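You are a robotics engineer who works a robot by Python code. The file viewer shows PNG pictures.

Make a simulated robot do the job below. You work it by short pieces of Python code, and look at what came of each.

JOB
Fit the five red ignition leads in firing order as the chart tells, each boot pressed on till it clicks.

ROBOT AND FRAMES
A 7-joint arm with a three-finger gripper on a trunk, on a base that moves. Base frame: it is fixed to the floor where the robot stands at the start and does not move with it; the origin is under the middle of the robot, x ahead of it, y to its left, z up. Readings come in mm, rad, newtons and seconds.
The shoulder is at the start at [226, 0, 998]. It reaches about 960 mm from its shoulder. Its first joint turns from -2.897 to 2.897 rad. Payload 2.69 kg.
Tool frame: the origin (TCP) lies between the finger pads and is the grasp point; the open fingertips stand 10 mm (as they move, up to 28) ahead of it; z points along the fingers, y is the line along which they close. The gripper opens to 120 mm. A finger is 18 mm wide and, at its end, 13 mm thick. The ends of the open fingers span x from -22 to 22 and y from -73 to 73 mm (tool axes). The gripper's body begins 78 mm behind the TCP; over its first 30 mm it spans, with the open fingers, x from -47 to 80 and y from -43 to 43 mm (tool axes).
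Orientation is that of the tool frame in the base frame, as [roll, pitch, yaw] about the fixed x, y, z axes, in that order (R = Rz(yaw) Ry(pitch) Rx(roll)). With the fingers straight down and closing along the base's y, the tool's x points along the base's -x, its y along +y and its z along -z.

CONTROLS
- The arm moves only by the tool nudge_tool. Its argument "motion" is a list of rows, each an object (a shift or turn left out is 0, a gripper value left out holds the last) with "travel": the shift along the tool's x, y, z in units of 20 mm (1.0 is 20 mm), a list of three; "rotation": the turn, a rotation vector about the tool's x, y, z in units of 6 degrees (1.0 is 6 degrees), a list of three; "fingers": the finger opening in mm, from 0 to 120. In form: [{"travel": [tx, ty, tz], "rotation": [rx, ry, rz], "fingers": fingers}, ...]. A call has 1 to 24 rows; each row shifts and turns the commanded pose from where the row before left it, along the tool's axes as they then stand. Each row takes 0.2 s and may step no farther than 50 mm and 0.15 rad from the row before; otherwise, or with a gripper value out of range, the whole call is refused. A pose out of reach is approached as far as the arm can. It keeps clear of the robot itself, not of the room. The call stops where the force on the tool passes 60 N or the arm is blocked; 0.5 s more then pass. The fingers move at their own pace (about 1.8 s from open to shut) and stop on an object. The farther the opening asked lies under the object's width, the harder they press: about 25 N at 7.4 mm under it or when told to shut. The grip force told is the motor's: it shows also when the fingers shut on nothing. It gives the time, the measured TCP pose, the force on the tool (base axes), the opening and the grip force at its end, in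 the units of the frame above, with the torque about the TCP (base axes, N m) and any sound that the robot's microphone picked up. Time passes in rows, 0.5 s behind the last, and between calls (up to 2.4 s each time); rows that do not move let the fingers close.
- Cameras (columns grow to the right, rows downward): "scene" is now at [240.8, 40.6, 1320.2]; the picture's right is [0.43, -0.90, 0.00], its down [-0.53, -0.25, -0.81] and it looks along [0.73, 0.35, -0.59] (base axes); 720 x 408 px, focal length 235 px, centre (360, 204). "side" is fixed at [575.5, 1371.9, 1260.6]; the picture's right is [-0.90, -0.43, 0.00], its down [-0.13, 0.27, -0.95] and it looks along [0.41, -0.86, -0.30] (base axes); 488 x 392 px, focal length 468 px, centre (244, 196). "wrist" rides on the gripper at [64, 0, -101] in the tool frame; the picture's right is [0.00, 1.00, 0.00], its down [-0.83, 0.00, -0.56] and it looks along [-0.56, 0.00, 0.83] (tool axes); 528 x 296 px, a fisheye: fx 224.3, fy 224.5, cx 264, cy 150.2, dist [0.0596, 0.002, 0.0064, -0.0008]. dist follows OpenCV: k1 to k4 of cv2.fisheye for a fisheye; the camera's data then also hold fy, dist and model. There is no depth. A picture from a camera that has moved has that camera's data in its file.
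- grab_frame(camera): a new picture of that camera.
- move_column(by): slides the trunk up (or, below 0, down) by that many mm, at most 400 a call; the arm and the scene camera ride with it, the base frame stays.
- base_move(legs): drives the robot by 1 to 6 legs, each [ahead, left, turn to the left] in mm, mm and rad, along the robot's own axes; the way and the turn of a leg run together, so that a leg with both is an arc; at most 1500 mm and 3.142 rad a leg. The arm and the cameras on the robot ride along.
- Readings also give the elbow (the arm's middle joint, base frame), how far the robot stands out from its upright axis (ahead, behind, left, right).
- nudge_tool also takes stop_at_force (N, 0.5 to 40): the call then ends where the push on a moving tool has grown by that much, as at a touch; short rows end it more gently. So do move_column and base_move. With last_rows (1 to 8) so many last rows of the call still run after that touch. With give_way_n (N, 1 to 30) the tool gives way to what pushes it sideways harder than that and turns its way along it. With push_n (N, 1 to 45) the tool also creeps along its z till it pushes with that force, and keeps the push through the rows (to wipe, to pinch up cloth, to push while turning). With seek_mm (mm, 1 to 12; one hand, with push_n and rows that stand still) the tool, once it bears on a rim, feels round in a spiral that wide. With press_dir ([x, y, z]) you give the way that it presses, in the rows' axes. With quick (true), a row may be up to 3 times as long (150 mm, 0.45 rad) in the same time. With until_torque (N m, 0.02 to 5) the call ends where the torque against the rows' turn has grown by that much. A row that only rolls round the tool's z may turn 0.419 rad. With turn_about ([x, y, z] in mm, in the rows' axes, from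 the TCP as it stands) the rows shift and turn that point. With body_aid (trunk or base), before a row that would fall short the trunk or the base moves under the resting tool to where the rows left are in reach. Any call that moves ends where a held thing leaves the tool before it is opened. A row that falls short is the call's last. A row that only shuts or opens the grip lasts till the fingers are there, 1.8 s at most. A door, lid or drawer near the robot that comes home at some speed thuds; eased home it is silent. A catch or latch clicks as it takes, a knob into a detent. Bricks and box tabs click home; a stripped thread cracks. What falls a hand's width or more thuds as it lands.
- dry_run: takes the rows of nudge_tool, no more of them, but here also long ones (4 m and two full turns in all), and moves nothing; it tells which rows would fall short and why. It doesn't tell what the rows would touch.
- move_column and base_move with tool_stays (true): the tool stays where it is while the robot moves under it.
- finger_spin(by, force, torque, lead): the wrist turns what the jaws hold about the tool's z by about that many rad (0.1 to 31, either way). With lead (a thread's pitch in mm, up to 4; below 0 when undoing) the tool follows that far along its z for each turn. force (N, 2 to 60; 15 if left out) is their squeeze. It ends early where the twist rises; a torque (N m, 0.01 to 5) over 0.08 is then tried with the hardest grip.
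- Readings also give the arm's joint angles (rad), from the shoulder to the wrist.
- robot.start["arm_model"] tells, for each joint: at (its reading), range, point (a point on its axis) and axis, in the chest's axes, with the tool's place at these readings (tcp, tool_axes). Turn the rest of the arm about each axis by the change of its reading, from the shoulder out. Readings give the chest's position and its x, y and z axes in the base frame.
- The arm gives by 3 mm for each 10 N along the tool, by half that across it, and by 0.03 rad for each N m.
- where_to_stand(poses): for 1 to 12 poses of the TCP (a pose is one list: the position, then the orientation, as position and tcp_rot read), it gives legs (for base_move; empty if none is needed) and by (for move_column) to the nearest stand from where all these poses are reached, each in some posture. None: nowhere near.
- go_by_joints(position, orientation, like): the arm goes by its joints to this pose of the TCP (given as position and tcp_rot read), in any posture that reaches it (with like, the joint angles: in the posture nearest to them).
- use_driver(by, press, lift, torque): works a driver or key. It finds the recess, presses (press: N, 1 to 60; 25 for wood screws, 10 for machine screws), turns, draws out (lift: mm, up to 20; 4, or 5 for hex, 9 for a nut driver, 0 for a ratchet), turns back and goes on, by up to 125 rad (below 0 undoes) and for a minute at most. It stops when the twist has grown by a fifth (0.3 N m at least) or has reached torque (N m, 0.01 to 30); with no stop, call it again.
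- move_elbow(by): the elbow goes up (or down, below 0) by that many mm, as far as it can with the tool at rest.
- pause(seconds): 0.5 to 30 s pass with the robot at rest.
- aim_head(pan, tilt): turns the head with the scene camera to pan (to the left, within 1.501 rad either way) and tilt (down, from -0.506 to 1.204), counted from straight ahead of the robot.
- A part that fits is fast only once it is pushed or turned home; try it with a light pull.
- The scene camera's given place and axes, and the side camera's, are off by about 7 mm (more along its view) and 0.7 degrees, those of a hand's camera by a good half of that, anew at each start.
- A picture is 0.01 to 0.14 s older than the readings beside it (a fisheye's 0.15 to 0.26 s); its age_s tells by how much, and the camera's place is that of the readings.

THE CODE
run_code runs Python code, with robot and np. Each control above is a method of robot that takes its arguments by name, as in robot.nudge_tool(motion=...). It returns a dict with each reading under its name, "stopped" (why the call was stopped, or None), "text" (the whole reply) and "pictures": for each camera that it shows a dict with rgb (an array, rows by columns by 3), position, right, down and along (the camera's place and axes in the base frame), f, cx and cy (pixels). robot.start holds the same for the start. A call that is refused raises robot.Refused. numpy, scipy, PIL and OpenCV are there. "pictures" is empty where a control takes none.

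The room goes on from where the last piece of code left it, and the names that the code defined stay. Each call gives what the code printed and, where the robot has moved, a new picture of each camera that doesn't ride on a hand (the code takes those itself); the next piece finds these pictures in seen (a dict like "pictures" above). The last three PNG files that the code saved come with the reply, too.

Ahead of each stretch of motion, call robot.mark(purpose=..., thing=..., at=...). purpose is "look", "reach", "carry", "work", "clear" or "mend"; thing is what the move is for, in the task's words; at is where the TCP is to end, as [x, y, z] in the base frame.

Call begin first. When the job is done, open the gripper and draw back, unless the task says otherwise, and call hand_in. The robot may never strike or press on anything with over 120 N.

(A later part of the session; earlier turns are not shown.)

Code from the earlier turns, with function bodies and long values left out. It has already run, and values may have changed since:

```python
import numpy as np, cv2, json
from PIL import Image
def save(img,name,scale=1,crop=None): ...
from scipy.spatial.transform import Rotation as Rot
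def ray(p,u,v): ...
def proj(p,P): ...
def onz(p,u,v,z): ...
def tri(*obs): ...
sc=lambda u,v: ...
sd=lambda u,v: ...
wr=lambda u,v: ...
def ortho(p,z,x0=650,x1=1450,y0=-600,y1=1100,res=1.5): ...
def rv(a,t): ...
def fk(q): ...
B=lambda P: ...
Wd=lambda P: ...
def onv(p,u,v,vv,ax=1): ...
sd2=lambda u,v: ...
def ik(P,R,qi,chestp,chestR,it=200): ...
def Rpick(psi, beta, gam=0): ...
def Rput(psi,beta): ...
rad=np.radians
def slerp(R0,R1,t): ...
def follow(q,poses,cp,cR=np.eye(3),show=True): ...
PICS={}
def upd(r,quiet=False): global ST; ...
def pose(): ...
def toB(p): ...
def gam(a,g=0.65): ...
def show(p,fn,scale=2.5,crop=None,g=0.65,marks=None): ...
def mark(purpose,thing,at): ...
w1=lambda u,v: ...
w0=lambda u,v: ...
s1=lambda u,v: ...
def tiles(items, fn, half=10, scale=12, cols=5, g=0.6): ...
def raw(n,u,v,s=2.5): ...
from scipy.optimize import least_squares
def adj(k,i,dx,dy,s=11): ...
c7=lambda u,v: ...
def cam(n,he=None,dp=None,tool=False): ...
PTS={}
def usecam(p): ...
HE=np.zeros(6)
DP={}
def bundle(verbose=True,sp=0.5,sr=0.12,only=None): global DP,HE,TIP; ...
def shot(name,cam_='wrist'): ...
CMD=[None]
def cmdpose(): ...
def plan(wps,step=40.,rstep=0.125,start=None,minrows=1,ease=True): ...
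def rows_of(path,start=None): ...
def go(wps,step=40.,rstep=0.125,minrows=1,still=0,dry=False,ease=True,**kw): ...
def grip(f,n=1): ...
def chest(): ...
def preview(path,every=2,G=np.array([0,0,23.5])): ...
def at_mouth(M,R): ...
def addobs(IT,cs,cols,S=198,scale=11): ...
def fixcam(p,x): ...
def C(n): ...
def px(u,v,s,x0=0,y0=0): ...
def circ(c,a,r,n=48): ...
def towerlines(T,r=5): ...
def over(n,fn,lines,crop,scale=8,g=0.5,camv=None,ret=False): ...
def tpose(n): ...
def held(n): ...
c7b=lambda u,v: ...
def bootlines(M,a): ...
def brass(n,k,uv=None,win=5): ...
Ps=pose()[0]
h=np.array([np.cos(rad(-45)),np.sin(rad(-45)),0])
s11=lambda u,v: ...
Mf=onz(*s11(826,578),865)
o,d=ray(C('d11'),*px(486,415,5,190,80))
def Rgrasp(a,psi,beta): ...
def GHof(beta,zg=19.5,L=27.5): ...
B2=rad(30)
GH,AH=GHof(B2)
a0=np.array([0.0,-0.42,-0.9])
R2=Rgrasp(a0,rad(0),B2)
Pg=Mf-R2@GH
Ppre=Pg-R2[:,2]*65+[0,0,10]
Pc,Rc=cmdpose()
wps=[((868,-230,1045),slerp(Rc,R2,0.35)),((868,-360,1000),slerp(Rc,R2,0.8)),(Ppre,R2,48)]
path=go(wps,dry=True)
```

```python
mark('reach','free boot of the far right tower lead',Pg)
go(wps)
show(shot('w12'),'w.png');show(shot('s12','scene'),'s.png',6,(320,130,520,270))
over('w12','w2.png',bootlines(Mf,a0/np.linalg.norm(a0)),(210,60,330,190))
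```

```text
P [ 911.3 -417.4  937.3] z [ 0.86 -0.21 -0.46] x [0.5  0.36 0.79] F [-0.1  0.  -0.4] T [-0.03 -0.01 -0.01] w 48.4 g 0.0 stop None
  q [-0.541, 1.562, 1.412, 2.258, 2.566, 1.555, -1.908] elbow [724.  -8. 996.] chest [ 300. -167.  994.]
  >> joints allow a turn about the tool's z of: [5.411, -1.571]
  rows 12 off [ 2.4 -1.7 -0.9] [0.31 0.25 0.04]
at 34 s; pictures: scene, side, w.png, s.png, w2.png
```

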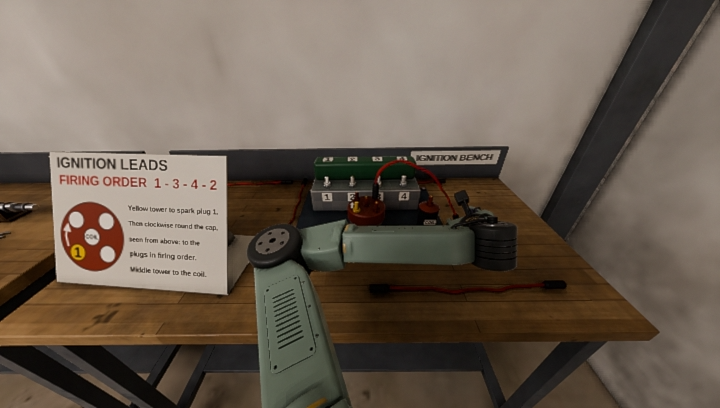

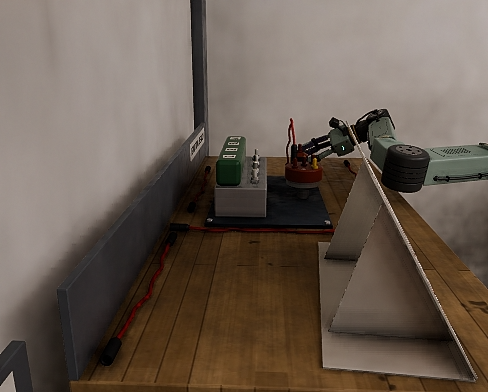

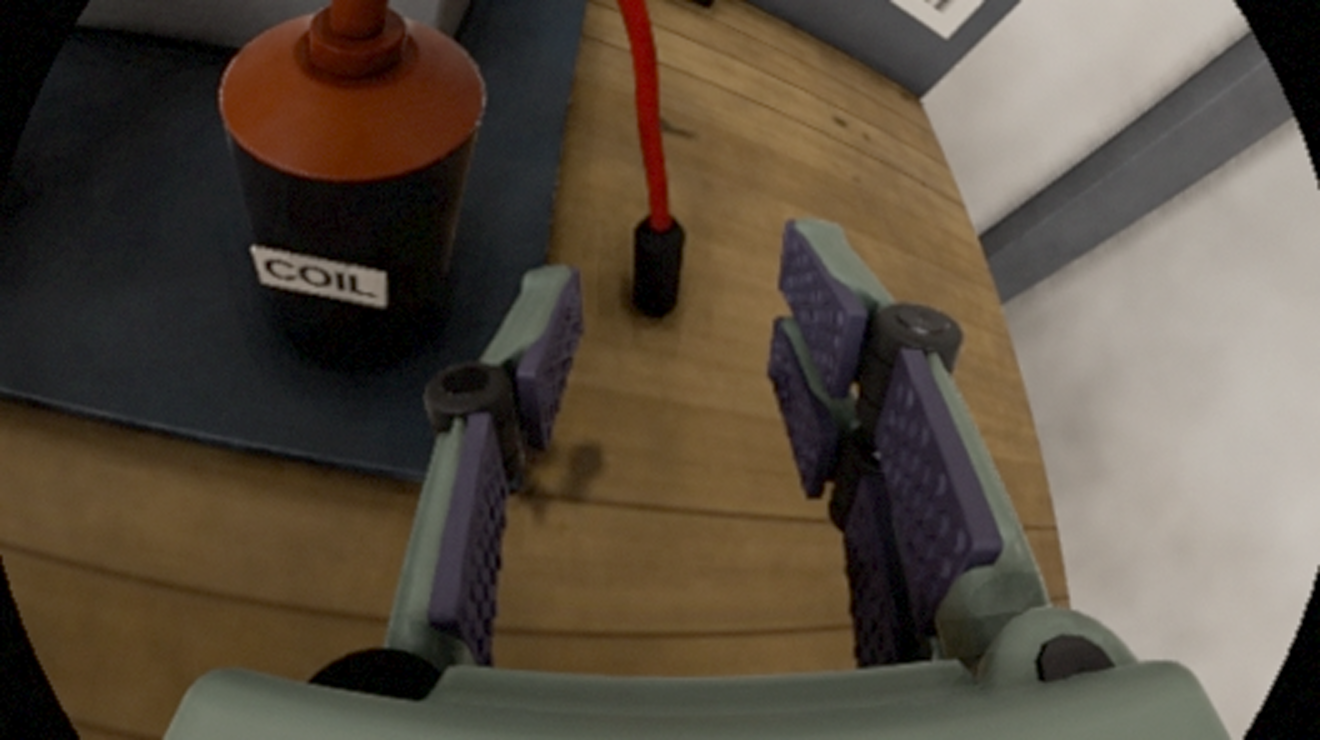

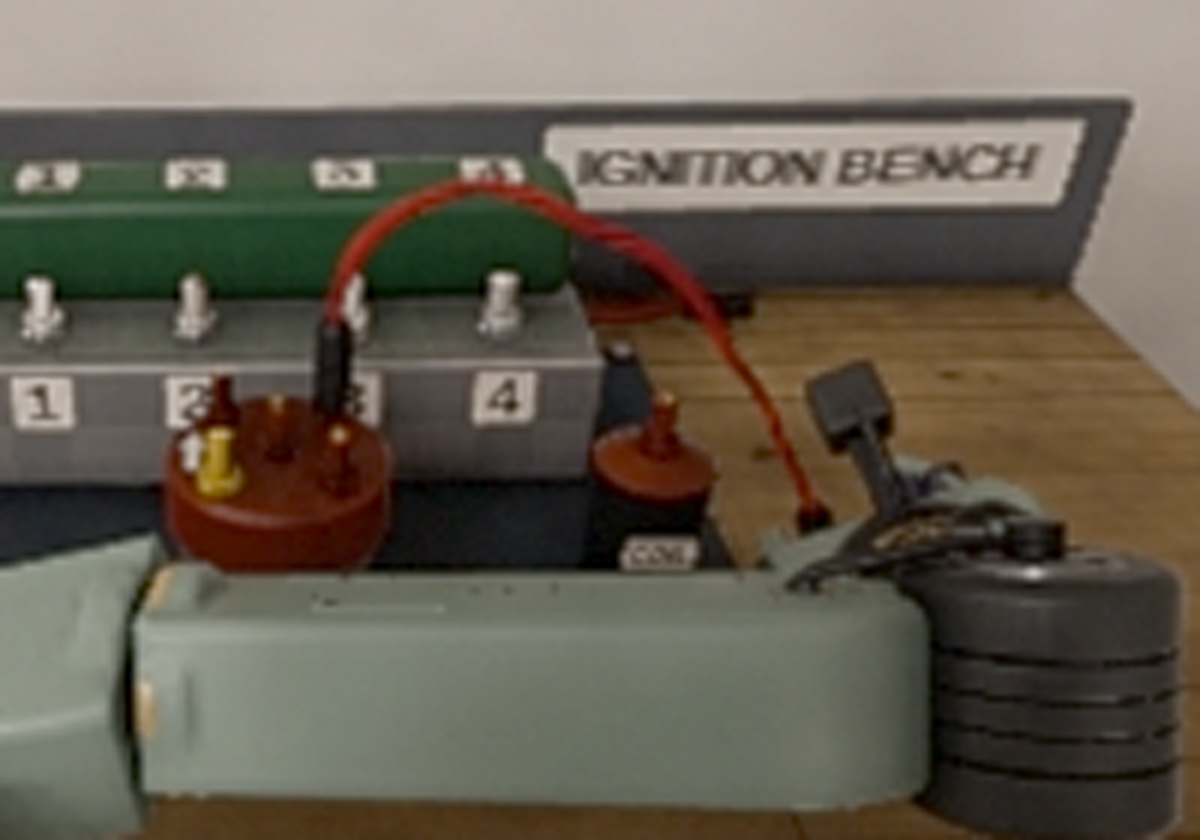

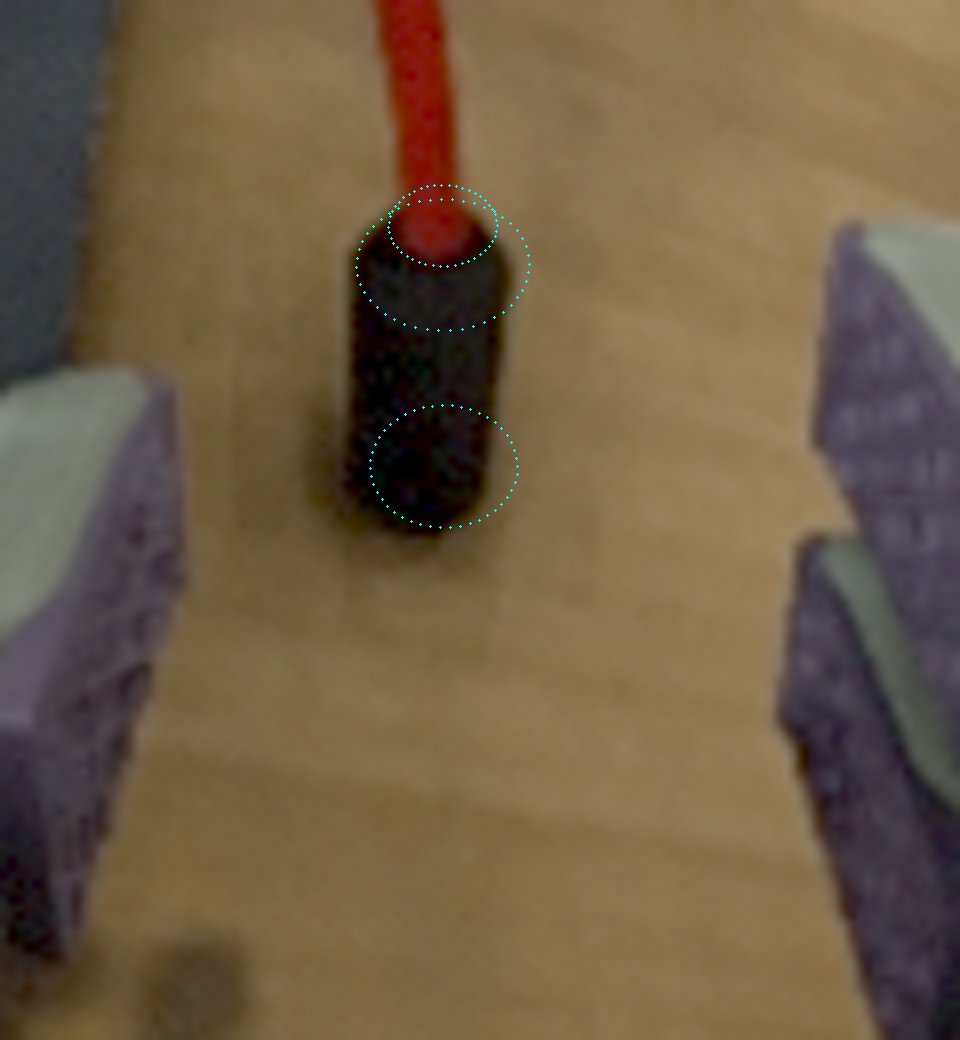

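```python
from scipy.spatial import ConvexHull
RBOOT=8.7
def bootlines(M,a,r=None):
    r=r or RBOOT;M=np.array(M,float);a=np.array(a,float);return [circ(M,a,r),circ(M-38*a,a,r),circ(M-44*a,a,5.5)]
def hulld(uv,pts):
    eq=ConvexHull(uv).equations;return (np.array(pts)@eq[:,:2].T+eq[:,2]).max(1)
def fitboot(views,M0,a0,zmin=None,lying=False,sM=8,sa=0.15,extra=None,fit_r=False,quiet=False):
    # views: (camera, outline points, front point of the lead's entry or None)
    a0=np.array(a0,float)/np.linalg.norm(a0);e1=np.cross(a0,[0.3,0.9,0.1]);e1/=np.linalg.norm(e1);e2=np.cross(a0,e1)
    def un(x):
        a=a0+x[3]*e1+x[4]*e2;return M0+x[:3],a/np.linalg.norm(a),RBOOT+x[5]
    def f(x):
        M,a,r=un(x);res=[]
        for c,pts,ent in views:
            if len(pts):res+=list(hulld(proj(c,np.vstack([circ(M,a,r,90),circ(M-38*a,a,r,90),circ(M-44*a,a,5.5,90)])),pts)/0.4)
            if ent is not None:
                T=M-44*a;d=c['position']-T;d-=(d@a)*a;d/=np.linalg.norm(d);res+=list((proj(c,T+3.5*d)[0]-ent)/0.5)
        res+=list(x[:3]/sM)+list(x[3:5]/sa)+[x[5]/(0.4 if fit_r else 0.05)]
        if zmin is not None:res.append((M[2]-9*np.sqrt(1-a[2]**2)-zmin)/0.7)
        if lying:res.append(a[2]/0.01)
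        if extra:res+=list(extra(M,a))
        return np.array(res)
    s_=least_squares(f,np.zeros(6),diff_step=None,x_scale=[1,1,1,.02,.02,.1],loss='soft_l1');M,a,r=un(s_.x)
    if not quiet:print('M',M.round(1),'a',a.round(3),'r %.2f'%r,'sd',np.sqrt(np.diag(np.linalg.inv(s_.jac.T@s_.jac))).round(2),'cost %.1f'%s_.cost)
    return M,a
def pxs(l,s,x0,y0):return [px(u,v,s,x0,y0) for u,v in l]
V12=(C('w12'),pxs([(353,260),(350,350),(347,460),(512,270),(500,380),(489,470),(420,538),(378,523),(462,522),(483,226),(378,222)],8,210,60),px(432,263,8,210,60))
Mf,af=fitboot([V12,(C('s11'),[],px(809,519,6,320,130))],Mf,a0,zmin=860,fit_r=True)
over('w12','w2.png',bootlines(Mf,af),(230,70,300,140),scale=12)
```

```text
M [ 980.5 -442.4  863.4] a [-0.   -0.38 -0.93] r 8.50 sd [0.66 0.4  0.69 0.01 0.01 0.15] cost 2.1
at 34 s; pictures: w2.png
```

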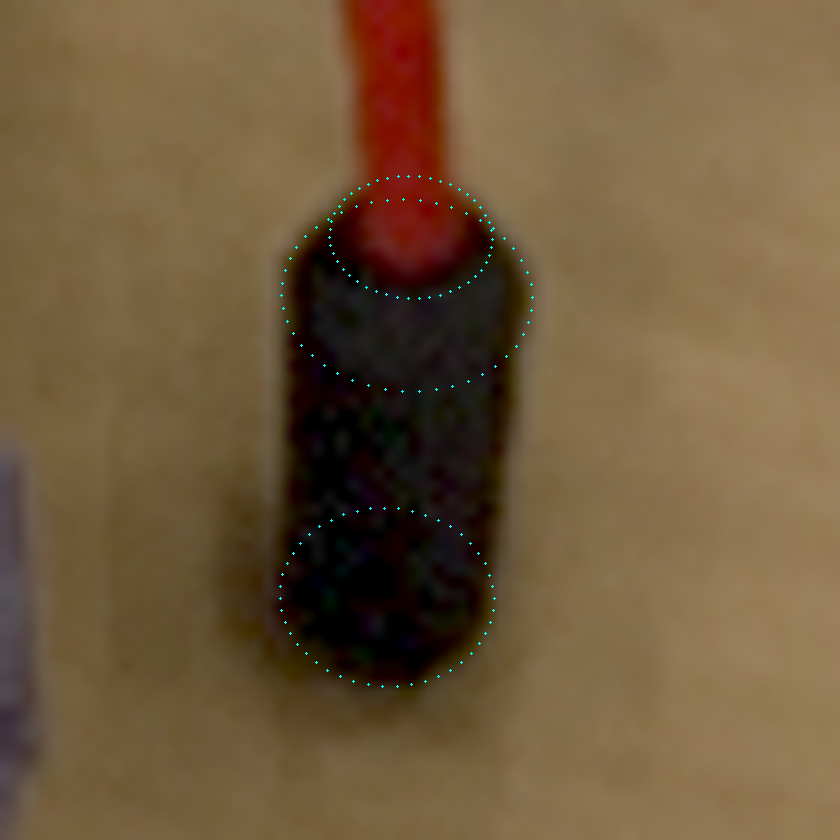

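```python
def drift(n):
    P,R=tpose(n);Pc,Rc=cmdpose();return (P-Pc).round(1),np.degrees(Rot.from_matrix(R@Rc.T).as_rotvec()).round(2)
print('drift',drift('w12'))
def fingerpts(w):
    h=w/2;return np.array([[x,y,z] for x in(-9,9) for y in(-h,-h-13) for z in(28,-10)]+[[x,y,z] for x in(-22,22) for y in(h,h+13) for z in(28,-10)]+[[x,-h-20,-20] for x in(-10,10)]+[[x,h+20,-20] for x in(-23,23)])
R2=Rgrasp(af,rad(0),B2);Pg=Mf-R2@GH-drift('w12')[0]*0.7
print(Pg,'lowest',(fingerpts(36)@R2.T+Pg)[:,2].min(), 'left finger',(fingerpts(36)@R2.T+Pg)[[2,3]])
go([(Pg-R2[:,2]*25+[0,0,2],R2,40),(Pg,R2,36)],step=22)
shot('w13');print(drift('w13'));over('w13','w2.png',bootlines(Mf,af),(220,70,320,190))
```

```text
drift (array([ 3.7, -0.7,  0.7]), array([0.19, 0.33, 0.24]))
[ 961.21 -427.89  897.49] lowest 865.566888570717 left finger [[ 980.88 -407.39  865.57]
 [ 948.04 -400.2   883.28]]
P [ 964.1 -429.4  897.1] z [ 0.86 -0.18 -0.47] x [0.5  0.33 0.8 ] F [ 0.3 -0.2 -0.4] T [-0.01 -0.04 -0.02] w 36.5 g 0.1 stop None
  q [-0.497, 1.524, 1.506, 2.093, 2.646, 1.442, -1.848] elbow [734. -26. 980.] chest [ 300. -167.  994.]
  >> joints allow a turn about the tool's z of: [5.411, -1.571]
  rows 6 off [ 2.9 -1.5 -0.4] [0.13 0.19 0.31]
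(array([ 2.3, -1.4,  0.3]), array([-0.17,  0.24,  0.34]))
at 35 s; pictures: scene, side, w2.png
```

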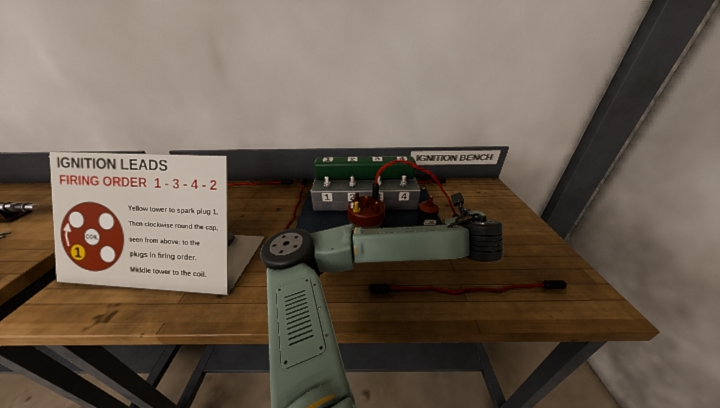

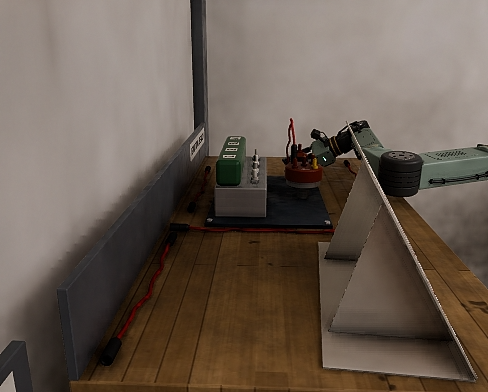

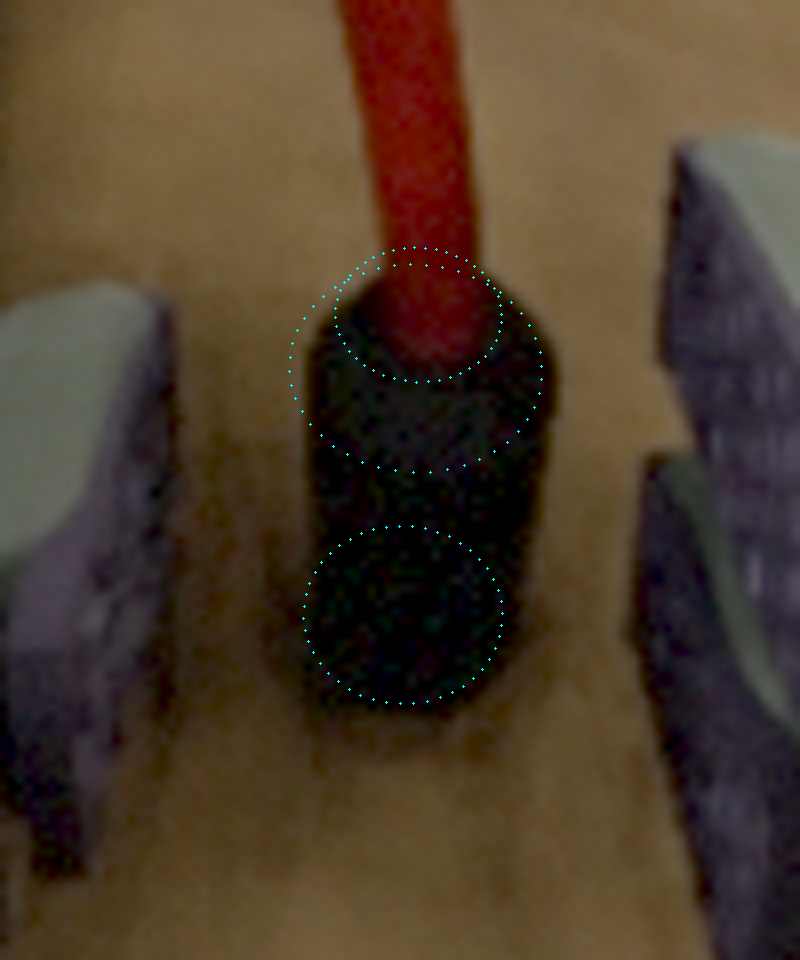

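```python
def rebase(n,g=0.7):
    P,R=tpose(n);Pr,Rr=pose();Pm=(P+Pr)/2;Rm=slerp(R,Rr,0.5);Pc,Rc=cmdpose();CMD[0]=(Pc+g*(Pm-Pc),slerp(Rc,Rm,g))
rebase('w13',0.9)
grip(0)
shot('w14');over('w14','w2.png',bootlines(*held('w14')),(220,70,320,190),g=0.4)
```

```text
P [ 964.1 -429.6  897.5] z [ 0.86 -0.18 -0.47] x [0.5  0.33 0.8 ] F [ 0.5 -0.2  1.5] T [-0.04 -0.05 -0.01] w 18.1 g 24.9 stop None
  q [-0.497, 1.524, 1.506, 2.093, 2.646, 1.442, -1.85] elbow [734. -26. 980.] chest [ 300. -167.  994.]
  >> mean force: [0.38, -0.15, 0.58]
  >> joints allow a turn about the tool's z of: [5.411, -1.571]
at 36 s; pictures: scene, side, w2.png
```

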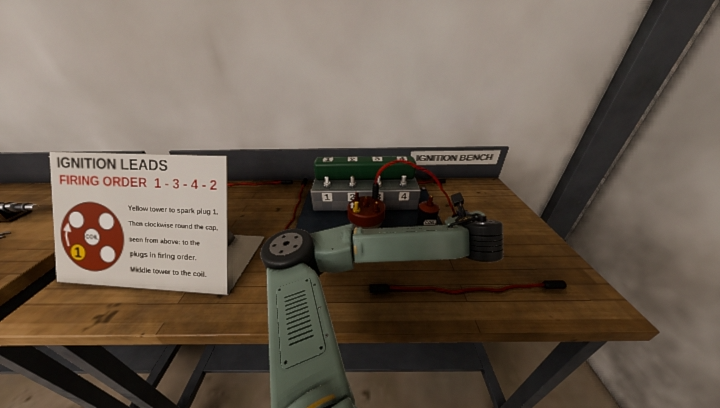

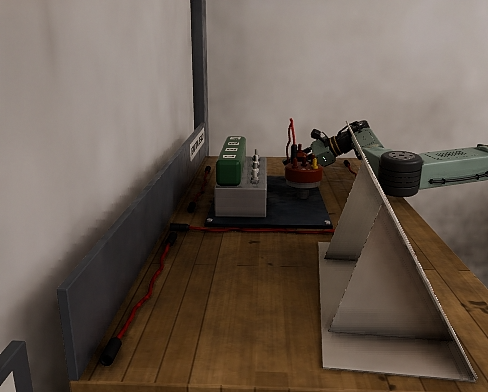

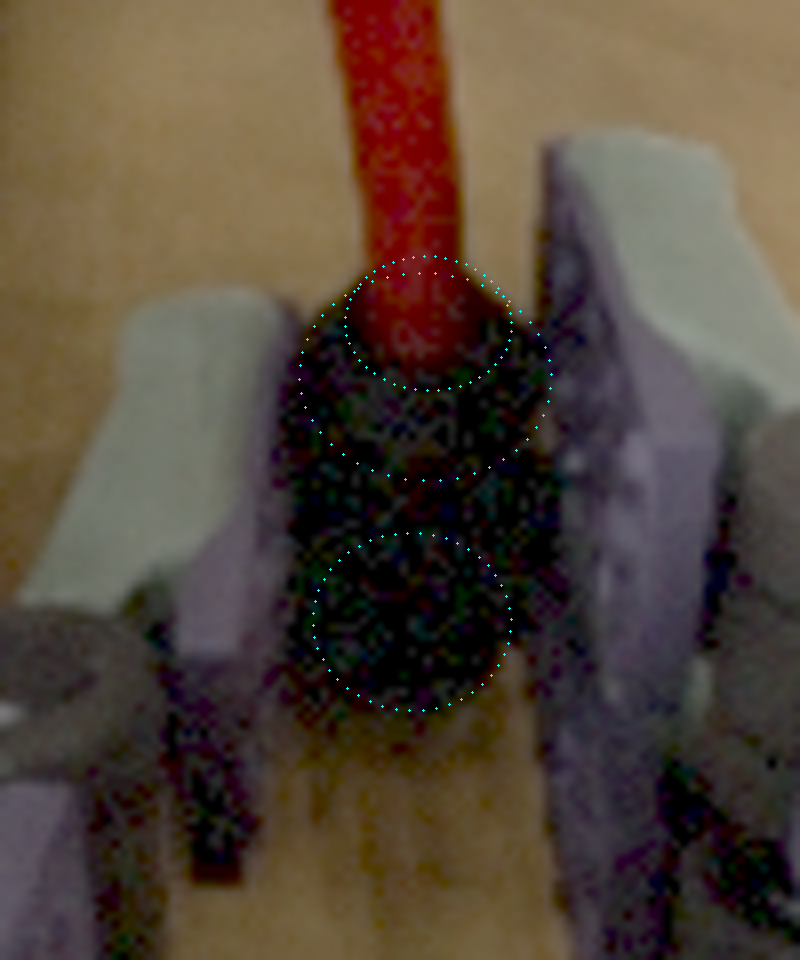

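```python
PTS['P4']=np.array([1082.0,-286.8,980.2])
GH=GH+[0.2,-0.4,0]
R3=Rput(rad(14),B2);Pc,Rc=cmdpose()
wps=[(at_mouth((988,-436,950),slerp(Rc,R3,0.2)),slerp(Rc,R3,0.2)),(at_mouth((1018,-385,1035),slerp(Rc,R3,0.6)),slerp(Rc,R3,0.6)),(at_mouth((1058,-293,1025),R3),R3)]
path=go(wps,dry=True);preview(path,3)
mark('carry','lead boot to plug 4',at_mouth(PTS['P4']+[0,0,12],R3))
go(wps)
show(shot('w15'),'w.png');show(shot('s15','scene'),'s.png',6,(320,100,520,240));show(shot('d15','side'),'d.png',6,(200,70,370,210))
```

```text
10 every row is in reach
0 boot [ 984. -433.  898.] a [-0.   -0.37 -0.93] z [ 0.86 -0.18 -0.47] wrist [ 760. -387. 1020.] elb [734. -28. 987.] [-0.49  1.54  1.48  2.09  2.61  1.46 -1.84] e0.00
3 boot [ 997. -422. 1004.] a [ 0.01 -0.27 -0.96] z [ 0.87 -0.07 -0.49] wrist [ 772. -403. 1132.] elb [ 736.  -51. 1058.] [-0.42  1.73  1.31  1.95  2.37  1.59 -1.68] e0.00
6 boot [1041. -339. 1058.] a [ 0.01 -0.07 -1.  ] z [ 0.85  0.14 -0.51] wrist [ 821. -374. 1189.] elb [ 720.  -38. 1103.] [-0.48  1.85  1.29  1.78  2.27  1.64 -1.45] e0.00
9 boot [1061. -293. 1050.] a [-0.  0. -1.] z [ 0.84  0.21 -0.5 ] wrist [ 844. -347. 1180.] elb [ 712.  -19. 1102.] [-0.54  1.85  1.32  1.76  2.29  1.63 -1.39] e0.00
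P [1042.4 -295.8 1061.5] z [ 0.84  0.21 -0.5 ] x [0.48 0.12 0.87] F [0.5 0.2 0.5] T [ 0.02  0.01 -0.04] w 18.1 g 25.3 stop None
  q [-0.545, 1.855, 1.321, 1.761, 2.292, 1.621, -1.386] elbow [ 708.  -18. 1102.] chest [ 299. -166.  993.]
  >> joints allow a turn about the tool's z of: [4.538, -2.094]
  rows 10 off [ 0.8  1.7 -0.6] [ 0.32 -0.15 -0.17]
at 39 s; pictures: scene, side, w.png, s.png, d.png
```

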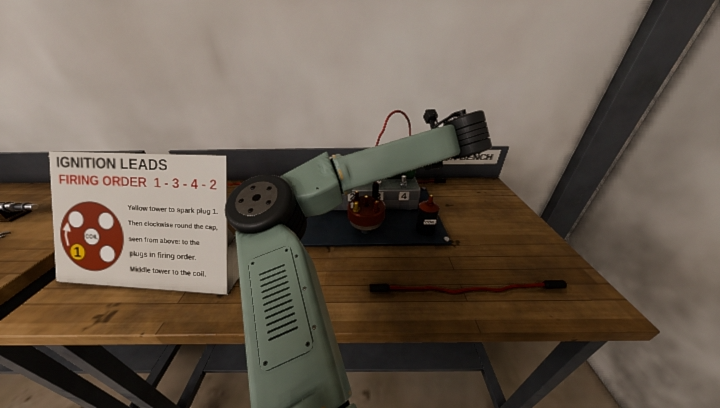

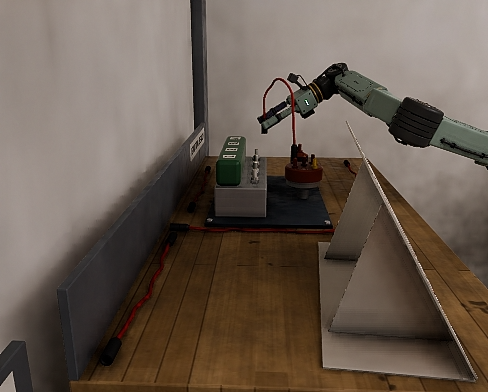

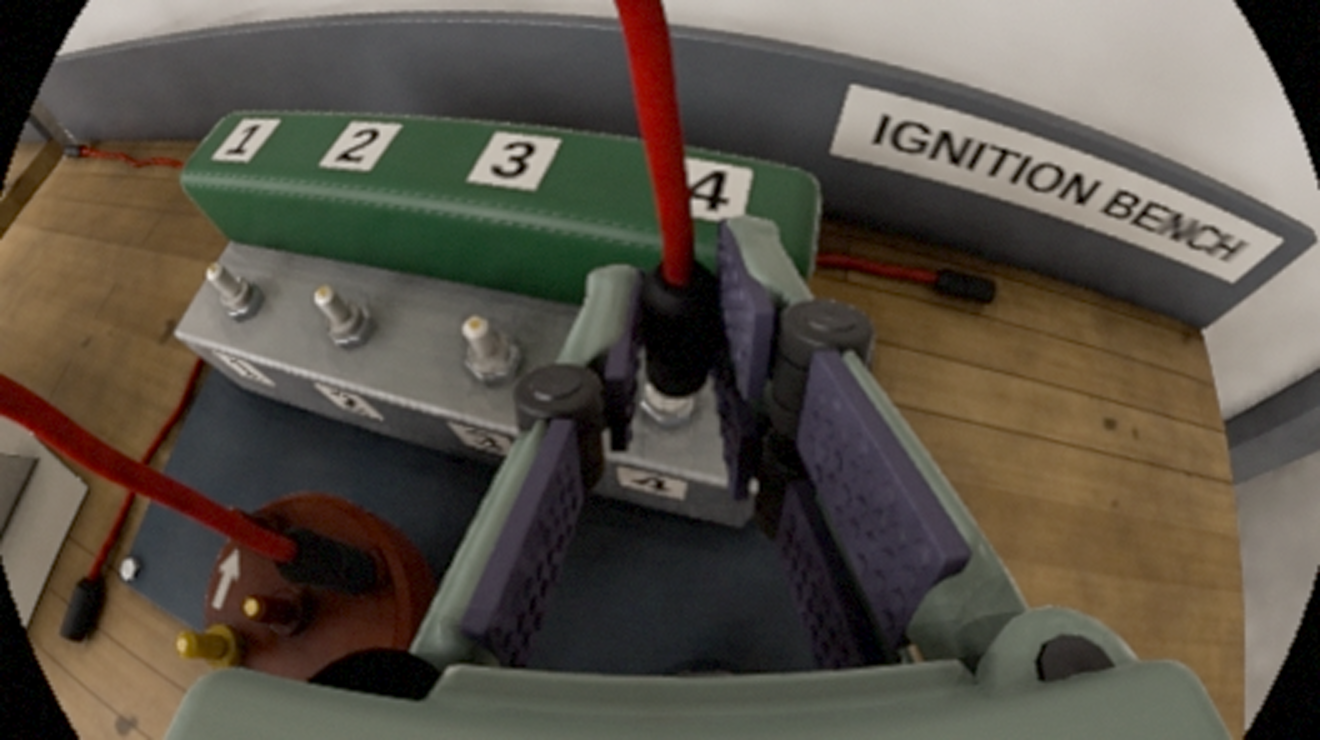

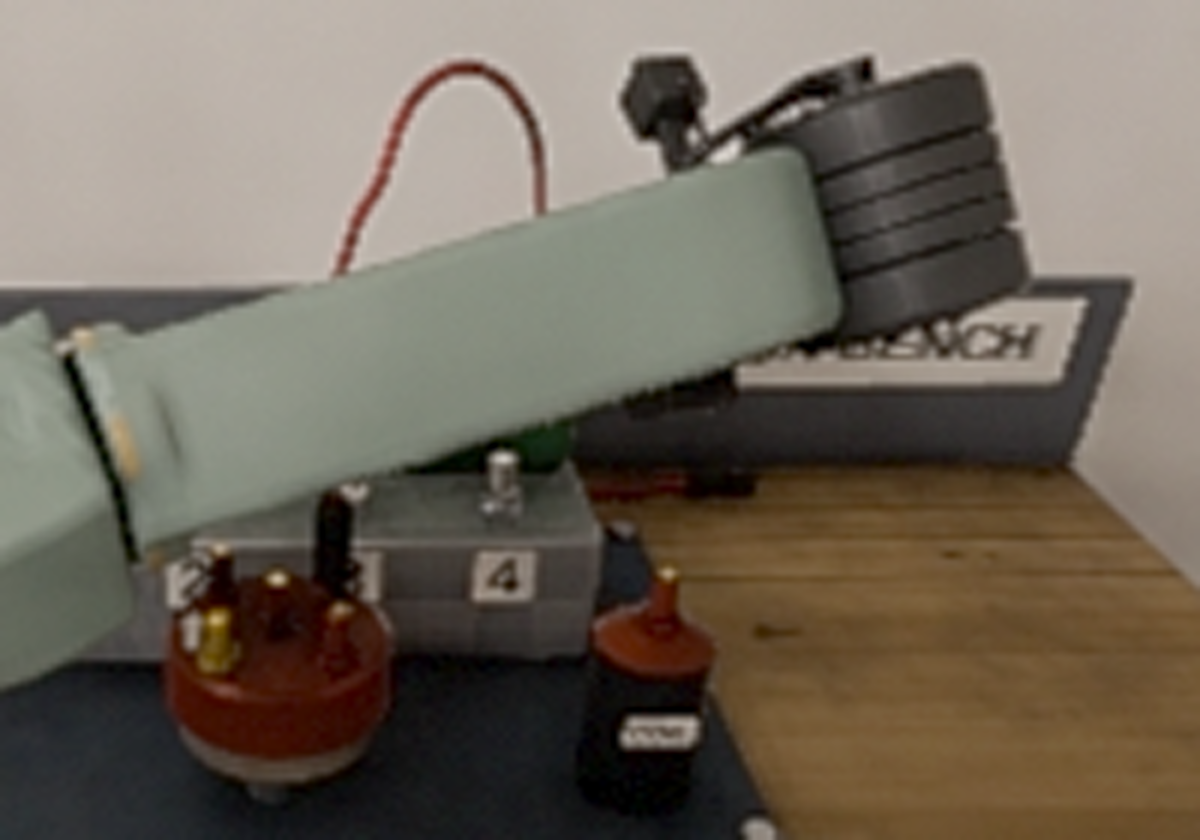

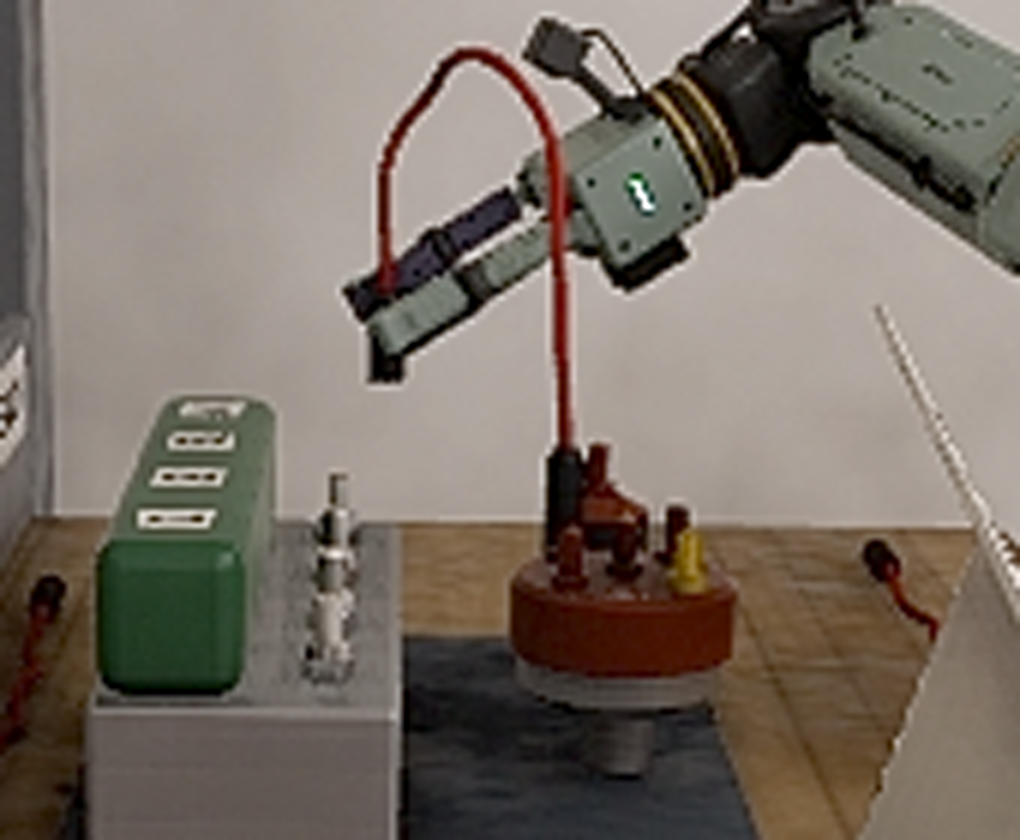

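```python
IT=[brass('w15',k,win=4) for k in('P1','P2','P3','TC','T1','sFL')]+[brass('w11',k,win=3) for k in('P1','P2','P3','P4','TC','T1','CO','sFR')]
tiles(IT,'t.png',half=9,scale=11,cols=7)
over('w15','w2.png',bootlines(*held('w15'))+towerlines(PTS['P4']),(230,90,310,190),scale=10,g=0.45)
over('d15','d.png',bootlines(*held('w15'))+towerlines(PTS['P4']),(240,100,290,165),scale=14,g=0.6)
```

```text
at 39 s; pictures: t.png, w2.png, d.png
```

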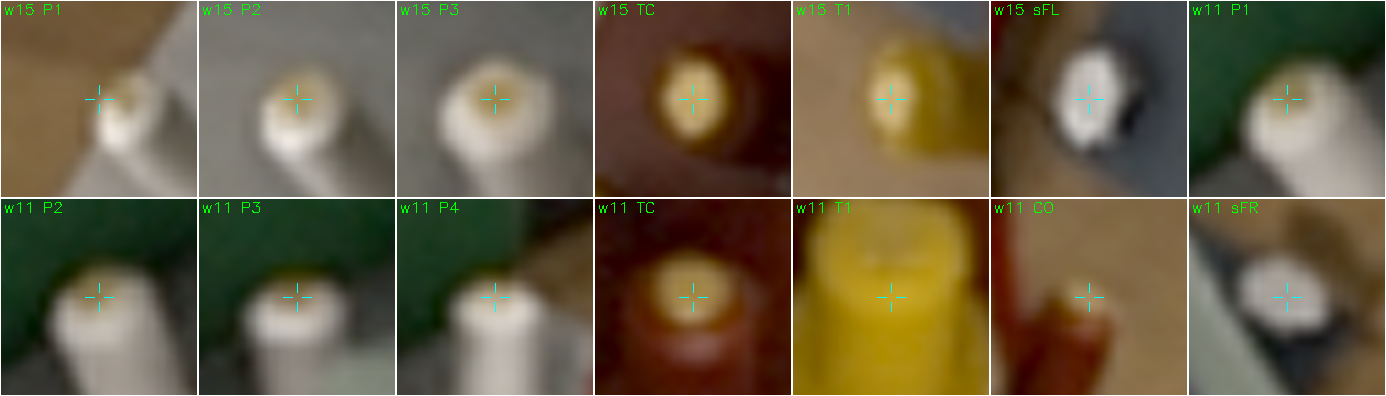

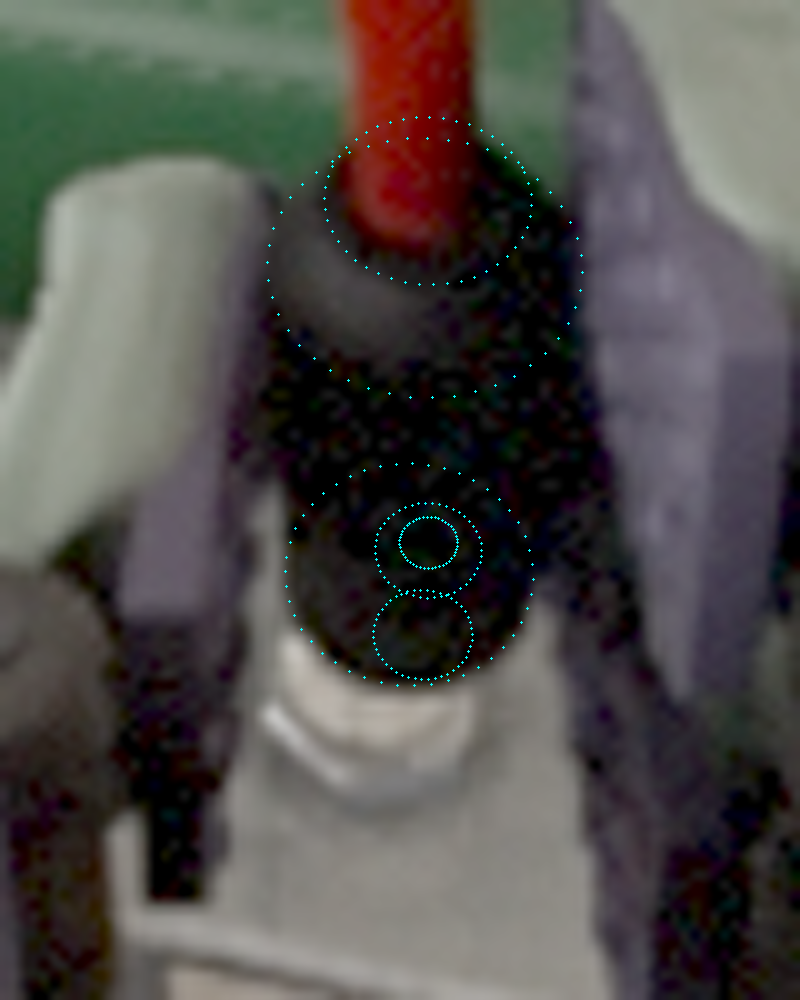

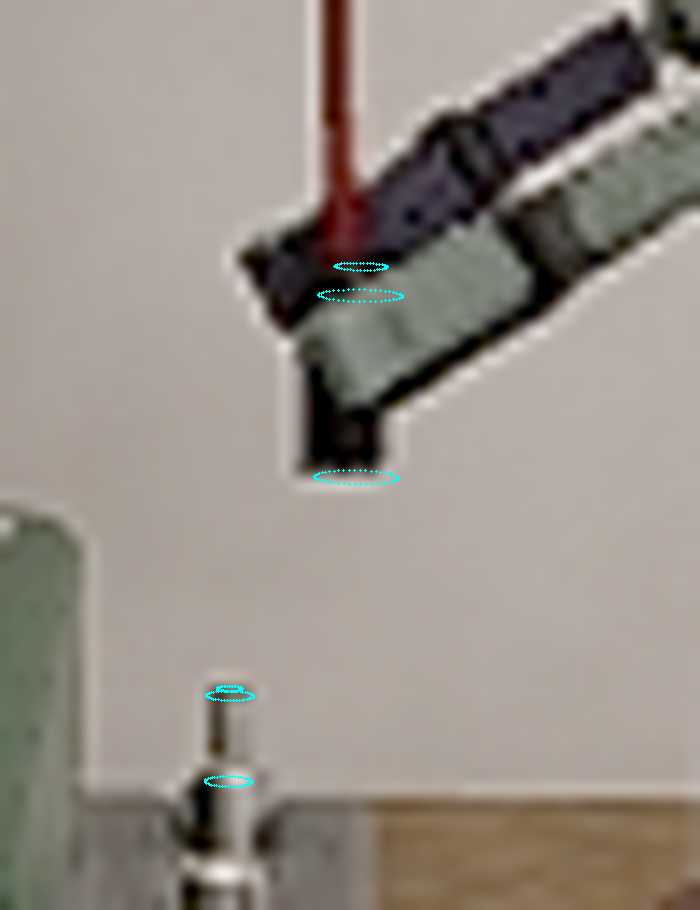

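```python
addobs(IT,[(122,97),(297,97),(496,95),(693,99),(891,98),(1088,98),(1289,95),(95,292),(296,289),(497,285),(692,291),(891,240),(1088,295),(1284,295)],7)
bundle(sp=0.9,sr=0.2,only=('T1','T3','T4','TC','CO','P1','P2','P3','P4'))
over('w15','w2.png',bootlines(*held('w15'))+towerlines(PTS['P4'])+[circ(PTS['P4']-[0,0,h],[0,0,1],r_) for h,r_ in((28,8),(38,10))],(230,110,310,190),scale=10,g=0.6)
over('w15','w.png',towerlines(PTS['P3'])+[circ(PTS['P3']-[0,0,h],[0,0,1],r_) for h,r_ in((28,8),(38,10))],(170,115,225,165),scale=14,g=0.8)
```

```text
HE [-1.5  -3.89  2.88  0.46 -0.47 -0.18] sd [0.57 0.43 0.8  0.13 0.13 0.15] tip 27.03 cost 17.7
CO [ 950.4 -336.3  987.1] sd [0.8 0.9 0.9] res [0.  0.1 0.2 0.3 0.3]
T1 [ 922.1 -140.9  987.4] sd [0.7 0.6 0.8] res [0.1 0.  0.2 0.1 0.1]
T3 [ 974.6 -139.4  986.7] sd [1.9 1.1 1.1] res [0. 0.]
T4 [ 974.  -191.6  987.1] sd [0.8 0.6 0.8] res [0.1 0.2 0.4 0.2]
TC [ 947.9 -166.1  987.5] sd [0.7 0.6 0.8] res [0.  0.1 0.1 0.  0. ]
P1 [1076.3  -44.9  980.5] sd [1.4 0.9 1. ] res [0.6 0.3 0.3 0.1 0.5]
P2 [1077.1 -125.   980.7] sd [1.1 0.7 1. ] res [0.4 0.1 0.1 0.2]
P3 [1078.1 -204.9  981.2] sd [1.1 0.8 1. ] res [0.2 0.4 0.2 0.2 0.1]
P4 [1072.5 -277.8  986.3] sd [8.5 8.1 6.6] res [0.  0.1 0.1]
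tool [ 0.88  0.29 -0.42 -0.27 -0.41 -0.08]
{'w11': array([ 0.9,  0.6, -0.1,  0.1, -0. ,  0. ]), 'w15': array([ 0.5, -0.7, -0.2, -0.1, -0.1,  0. ]), 'w2': array([ 0.6, -1.6,  0.6, -0.1, -0.2, -0.9]), 'w3': array([-0.3, -0.5,  0.5,  0. ,  0. , -0. ]), 'w6': array([-0.4,  0.1, -1.2, -0. ,  0. ,  0. ]), 'w7': array([-0.2, -0.1,  0.2,  0. , -0. ,  0. ])}
at 39 s; pictures: w2.png, w.png
```

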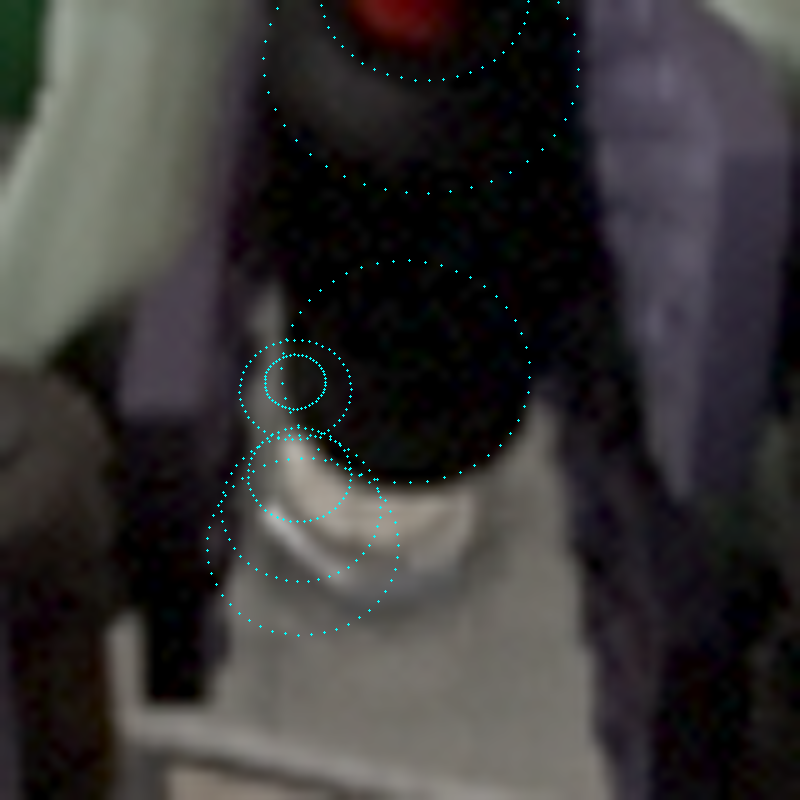

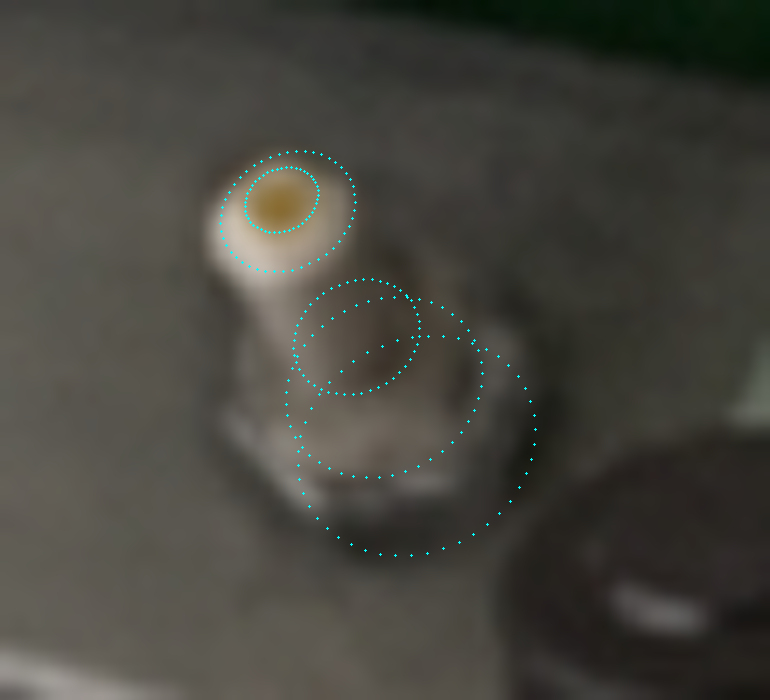

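```python
def fixpts():
    PTS['P4']=PTS['P3']+(PTS['P3']-PTS['P1'])/2;PTS['P4'][2]=PTS['P3'][2]
    PTS['T3']=PTS['TC']+rv([0,0,1],-np.pi/2)@((PTS['T1']-PTS['T4'])/2);PTS['T2']=2*PTS['TC']-PTS['T3']
fixpts();print(PTS['P4'],PTS['T3'],PTS['T2'])
def pluglines(T):return towerlines(T)+[circ(T-[0,0,h],[0,0,1],r_) for h,r_ in((28,8),(38,10))]
M,a=held('w15');print(M,a,drift('w15'))
Pc,Rc=cmdpose();D=PTS['P4']+[0,0,14]-M
go([(Pc+D*[0.75,0.75,0.4],Rc),(Pc+D,Rc)],step=22)
shot('w16');print(held('w16')[0]-PTS['P4'])
a1=over('w16',None,bootlines(*held('w16'))+pluglines(PTS['P4']),(230,110,310,200),scale=9,g=0.6,ret=True)
shot('d16','side');a2=over('d16',None,bootlines(*held('w16'))+towerlines(PTS['P4']),(235,118,285,172),scale=15,g=0.6,ret=True)
Image.fromarray(np.hstack([a1,a2])).save('w2.png')
IT=[brass('w16',k,win=4) for k in('P1','P2','P3')];tiles(IT,'t.png',half=9,scale=11,cols=3)
```

```text
[1078.95 -284.94  981.15] [ 973.27 -140.16  987.62] [ 922.58 -192.04  987.31]
[1056.86 -290.87 1024.86] [ 0.  0. -1.] (array([-1.3,  2.1, -0.2]), array([ 0.02, -0.23, -0.03]))
P [1063.7 -291.4 1032. ] z [ 0.84  0.21 -0.5 ] x [0.48 0.12 0.87] F [ 0.8 -0.2  0. ] T [ 0.05 -0.02 -0.02] w 18.1 g 24.9 stop None
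  q [-0.538, 1.812, 1.374, 1.728, 2.342, 1.564, -1.388] elbow [ 714.  -20. 1084.] chest [ 298. -166.  993.]
  >> joints allow a turn about the tool's z of: [4.538, -1.92]
  rows 5 off [-0.   0.2 -0.4] [ 0.26 -0.16 -0.27]
[ 3.01 -0.32 14.35]
at 40 s; pictures: scene, side, w2.png, t.png
```

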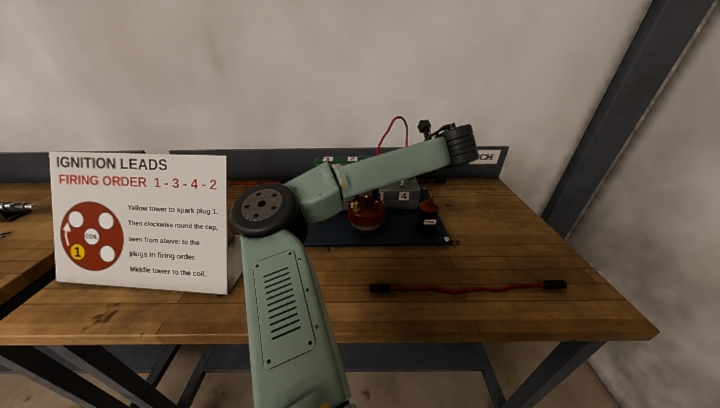

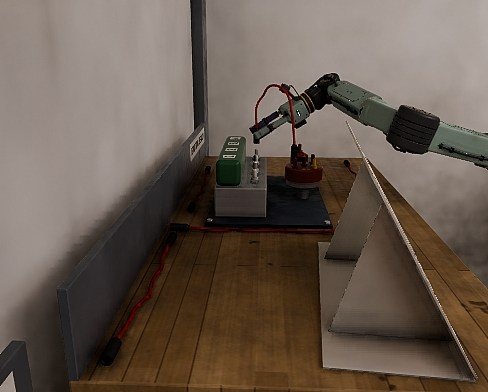

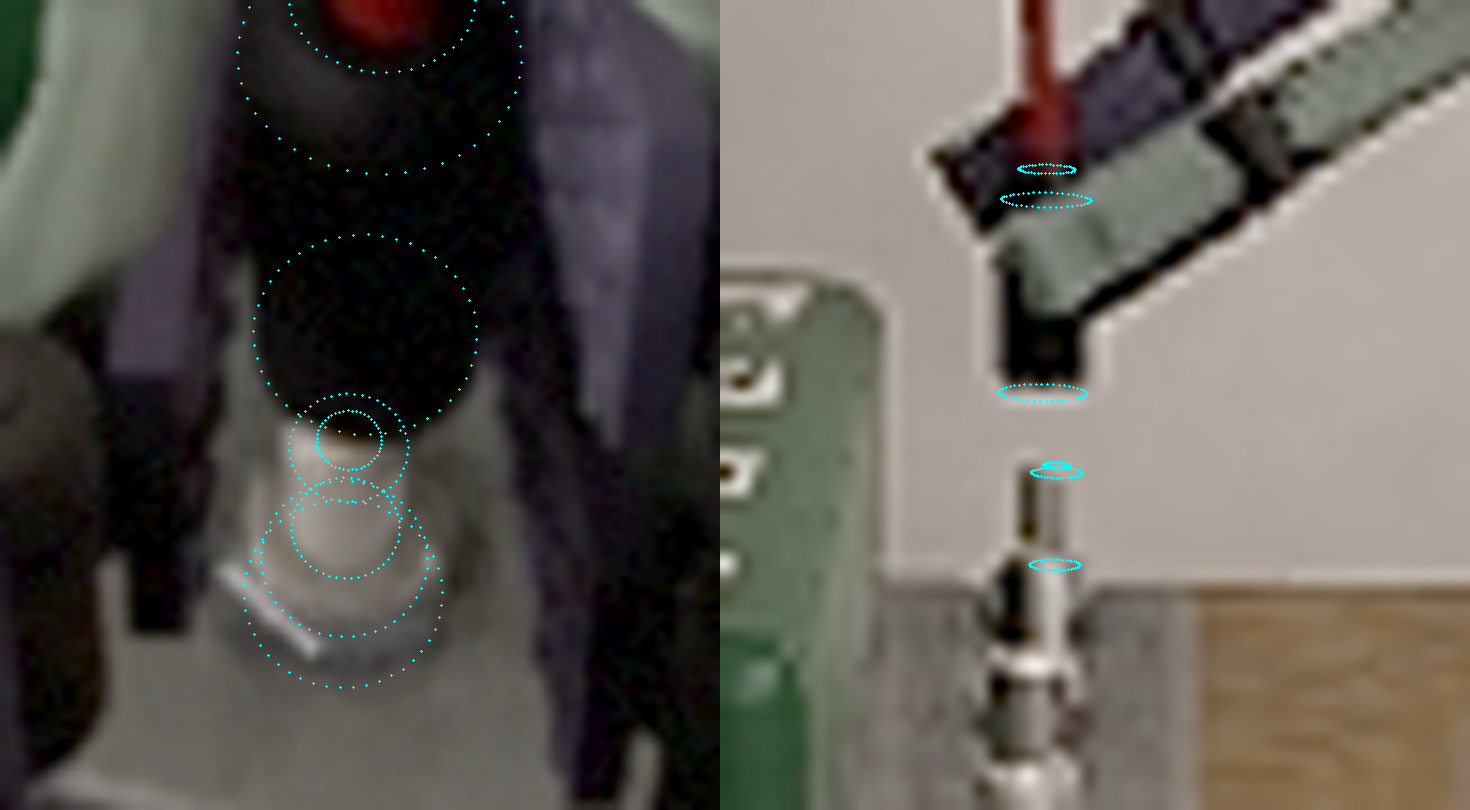

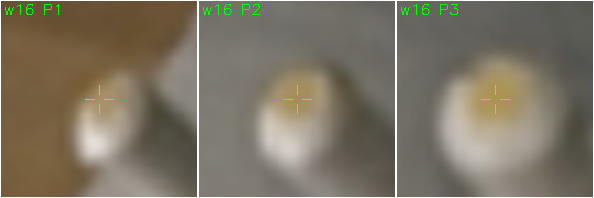

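```python
def locate(n,IT,sp=1.2,sr=0.2,sig=0.35):
    f=lambda x:np.r_[np.ravel([proj(cam(n,HE,x),PTS[k])[0]-[u,v] for _,u,v,k in IT])/sig,x[:3]/sp,x[3:]/sr]
    s_=least_squares(f,np.zeros(6),loss='soft_l1');DP[n]=s_.x;print('dp',s_.x,'res',(f(s_.x)[:-6]*sig).round(1))
IT[0][1]+=4/11;IT[0][2]-=2/11;IT[1][2]-=3/11;IT[2][2]-=4/11
locate('w16',IT)
M,a=held('w16');print(M-PTS['P4'],a)
over('w16','w2.png',bootlines(*held('w16'))+pluglines(PTS['P4']),(240,130,300,195),scale=12,g=0.7)
```

```text
dp [-1.64  0.16  1.18  0.11  0.02  0.23] res [-0.1  0.1 -0.2 -0.1  0.2  0. ]
[ 1.33 -0.02 15.53] [ 0.  0. -1.]
at 40 s; pictures: w2.png
```

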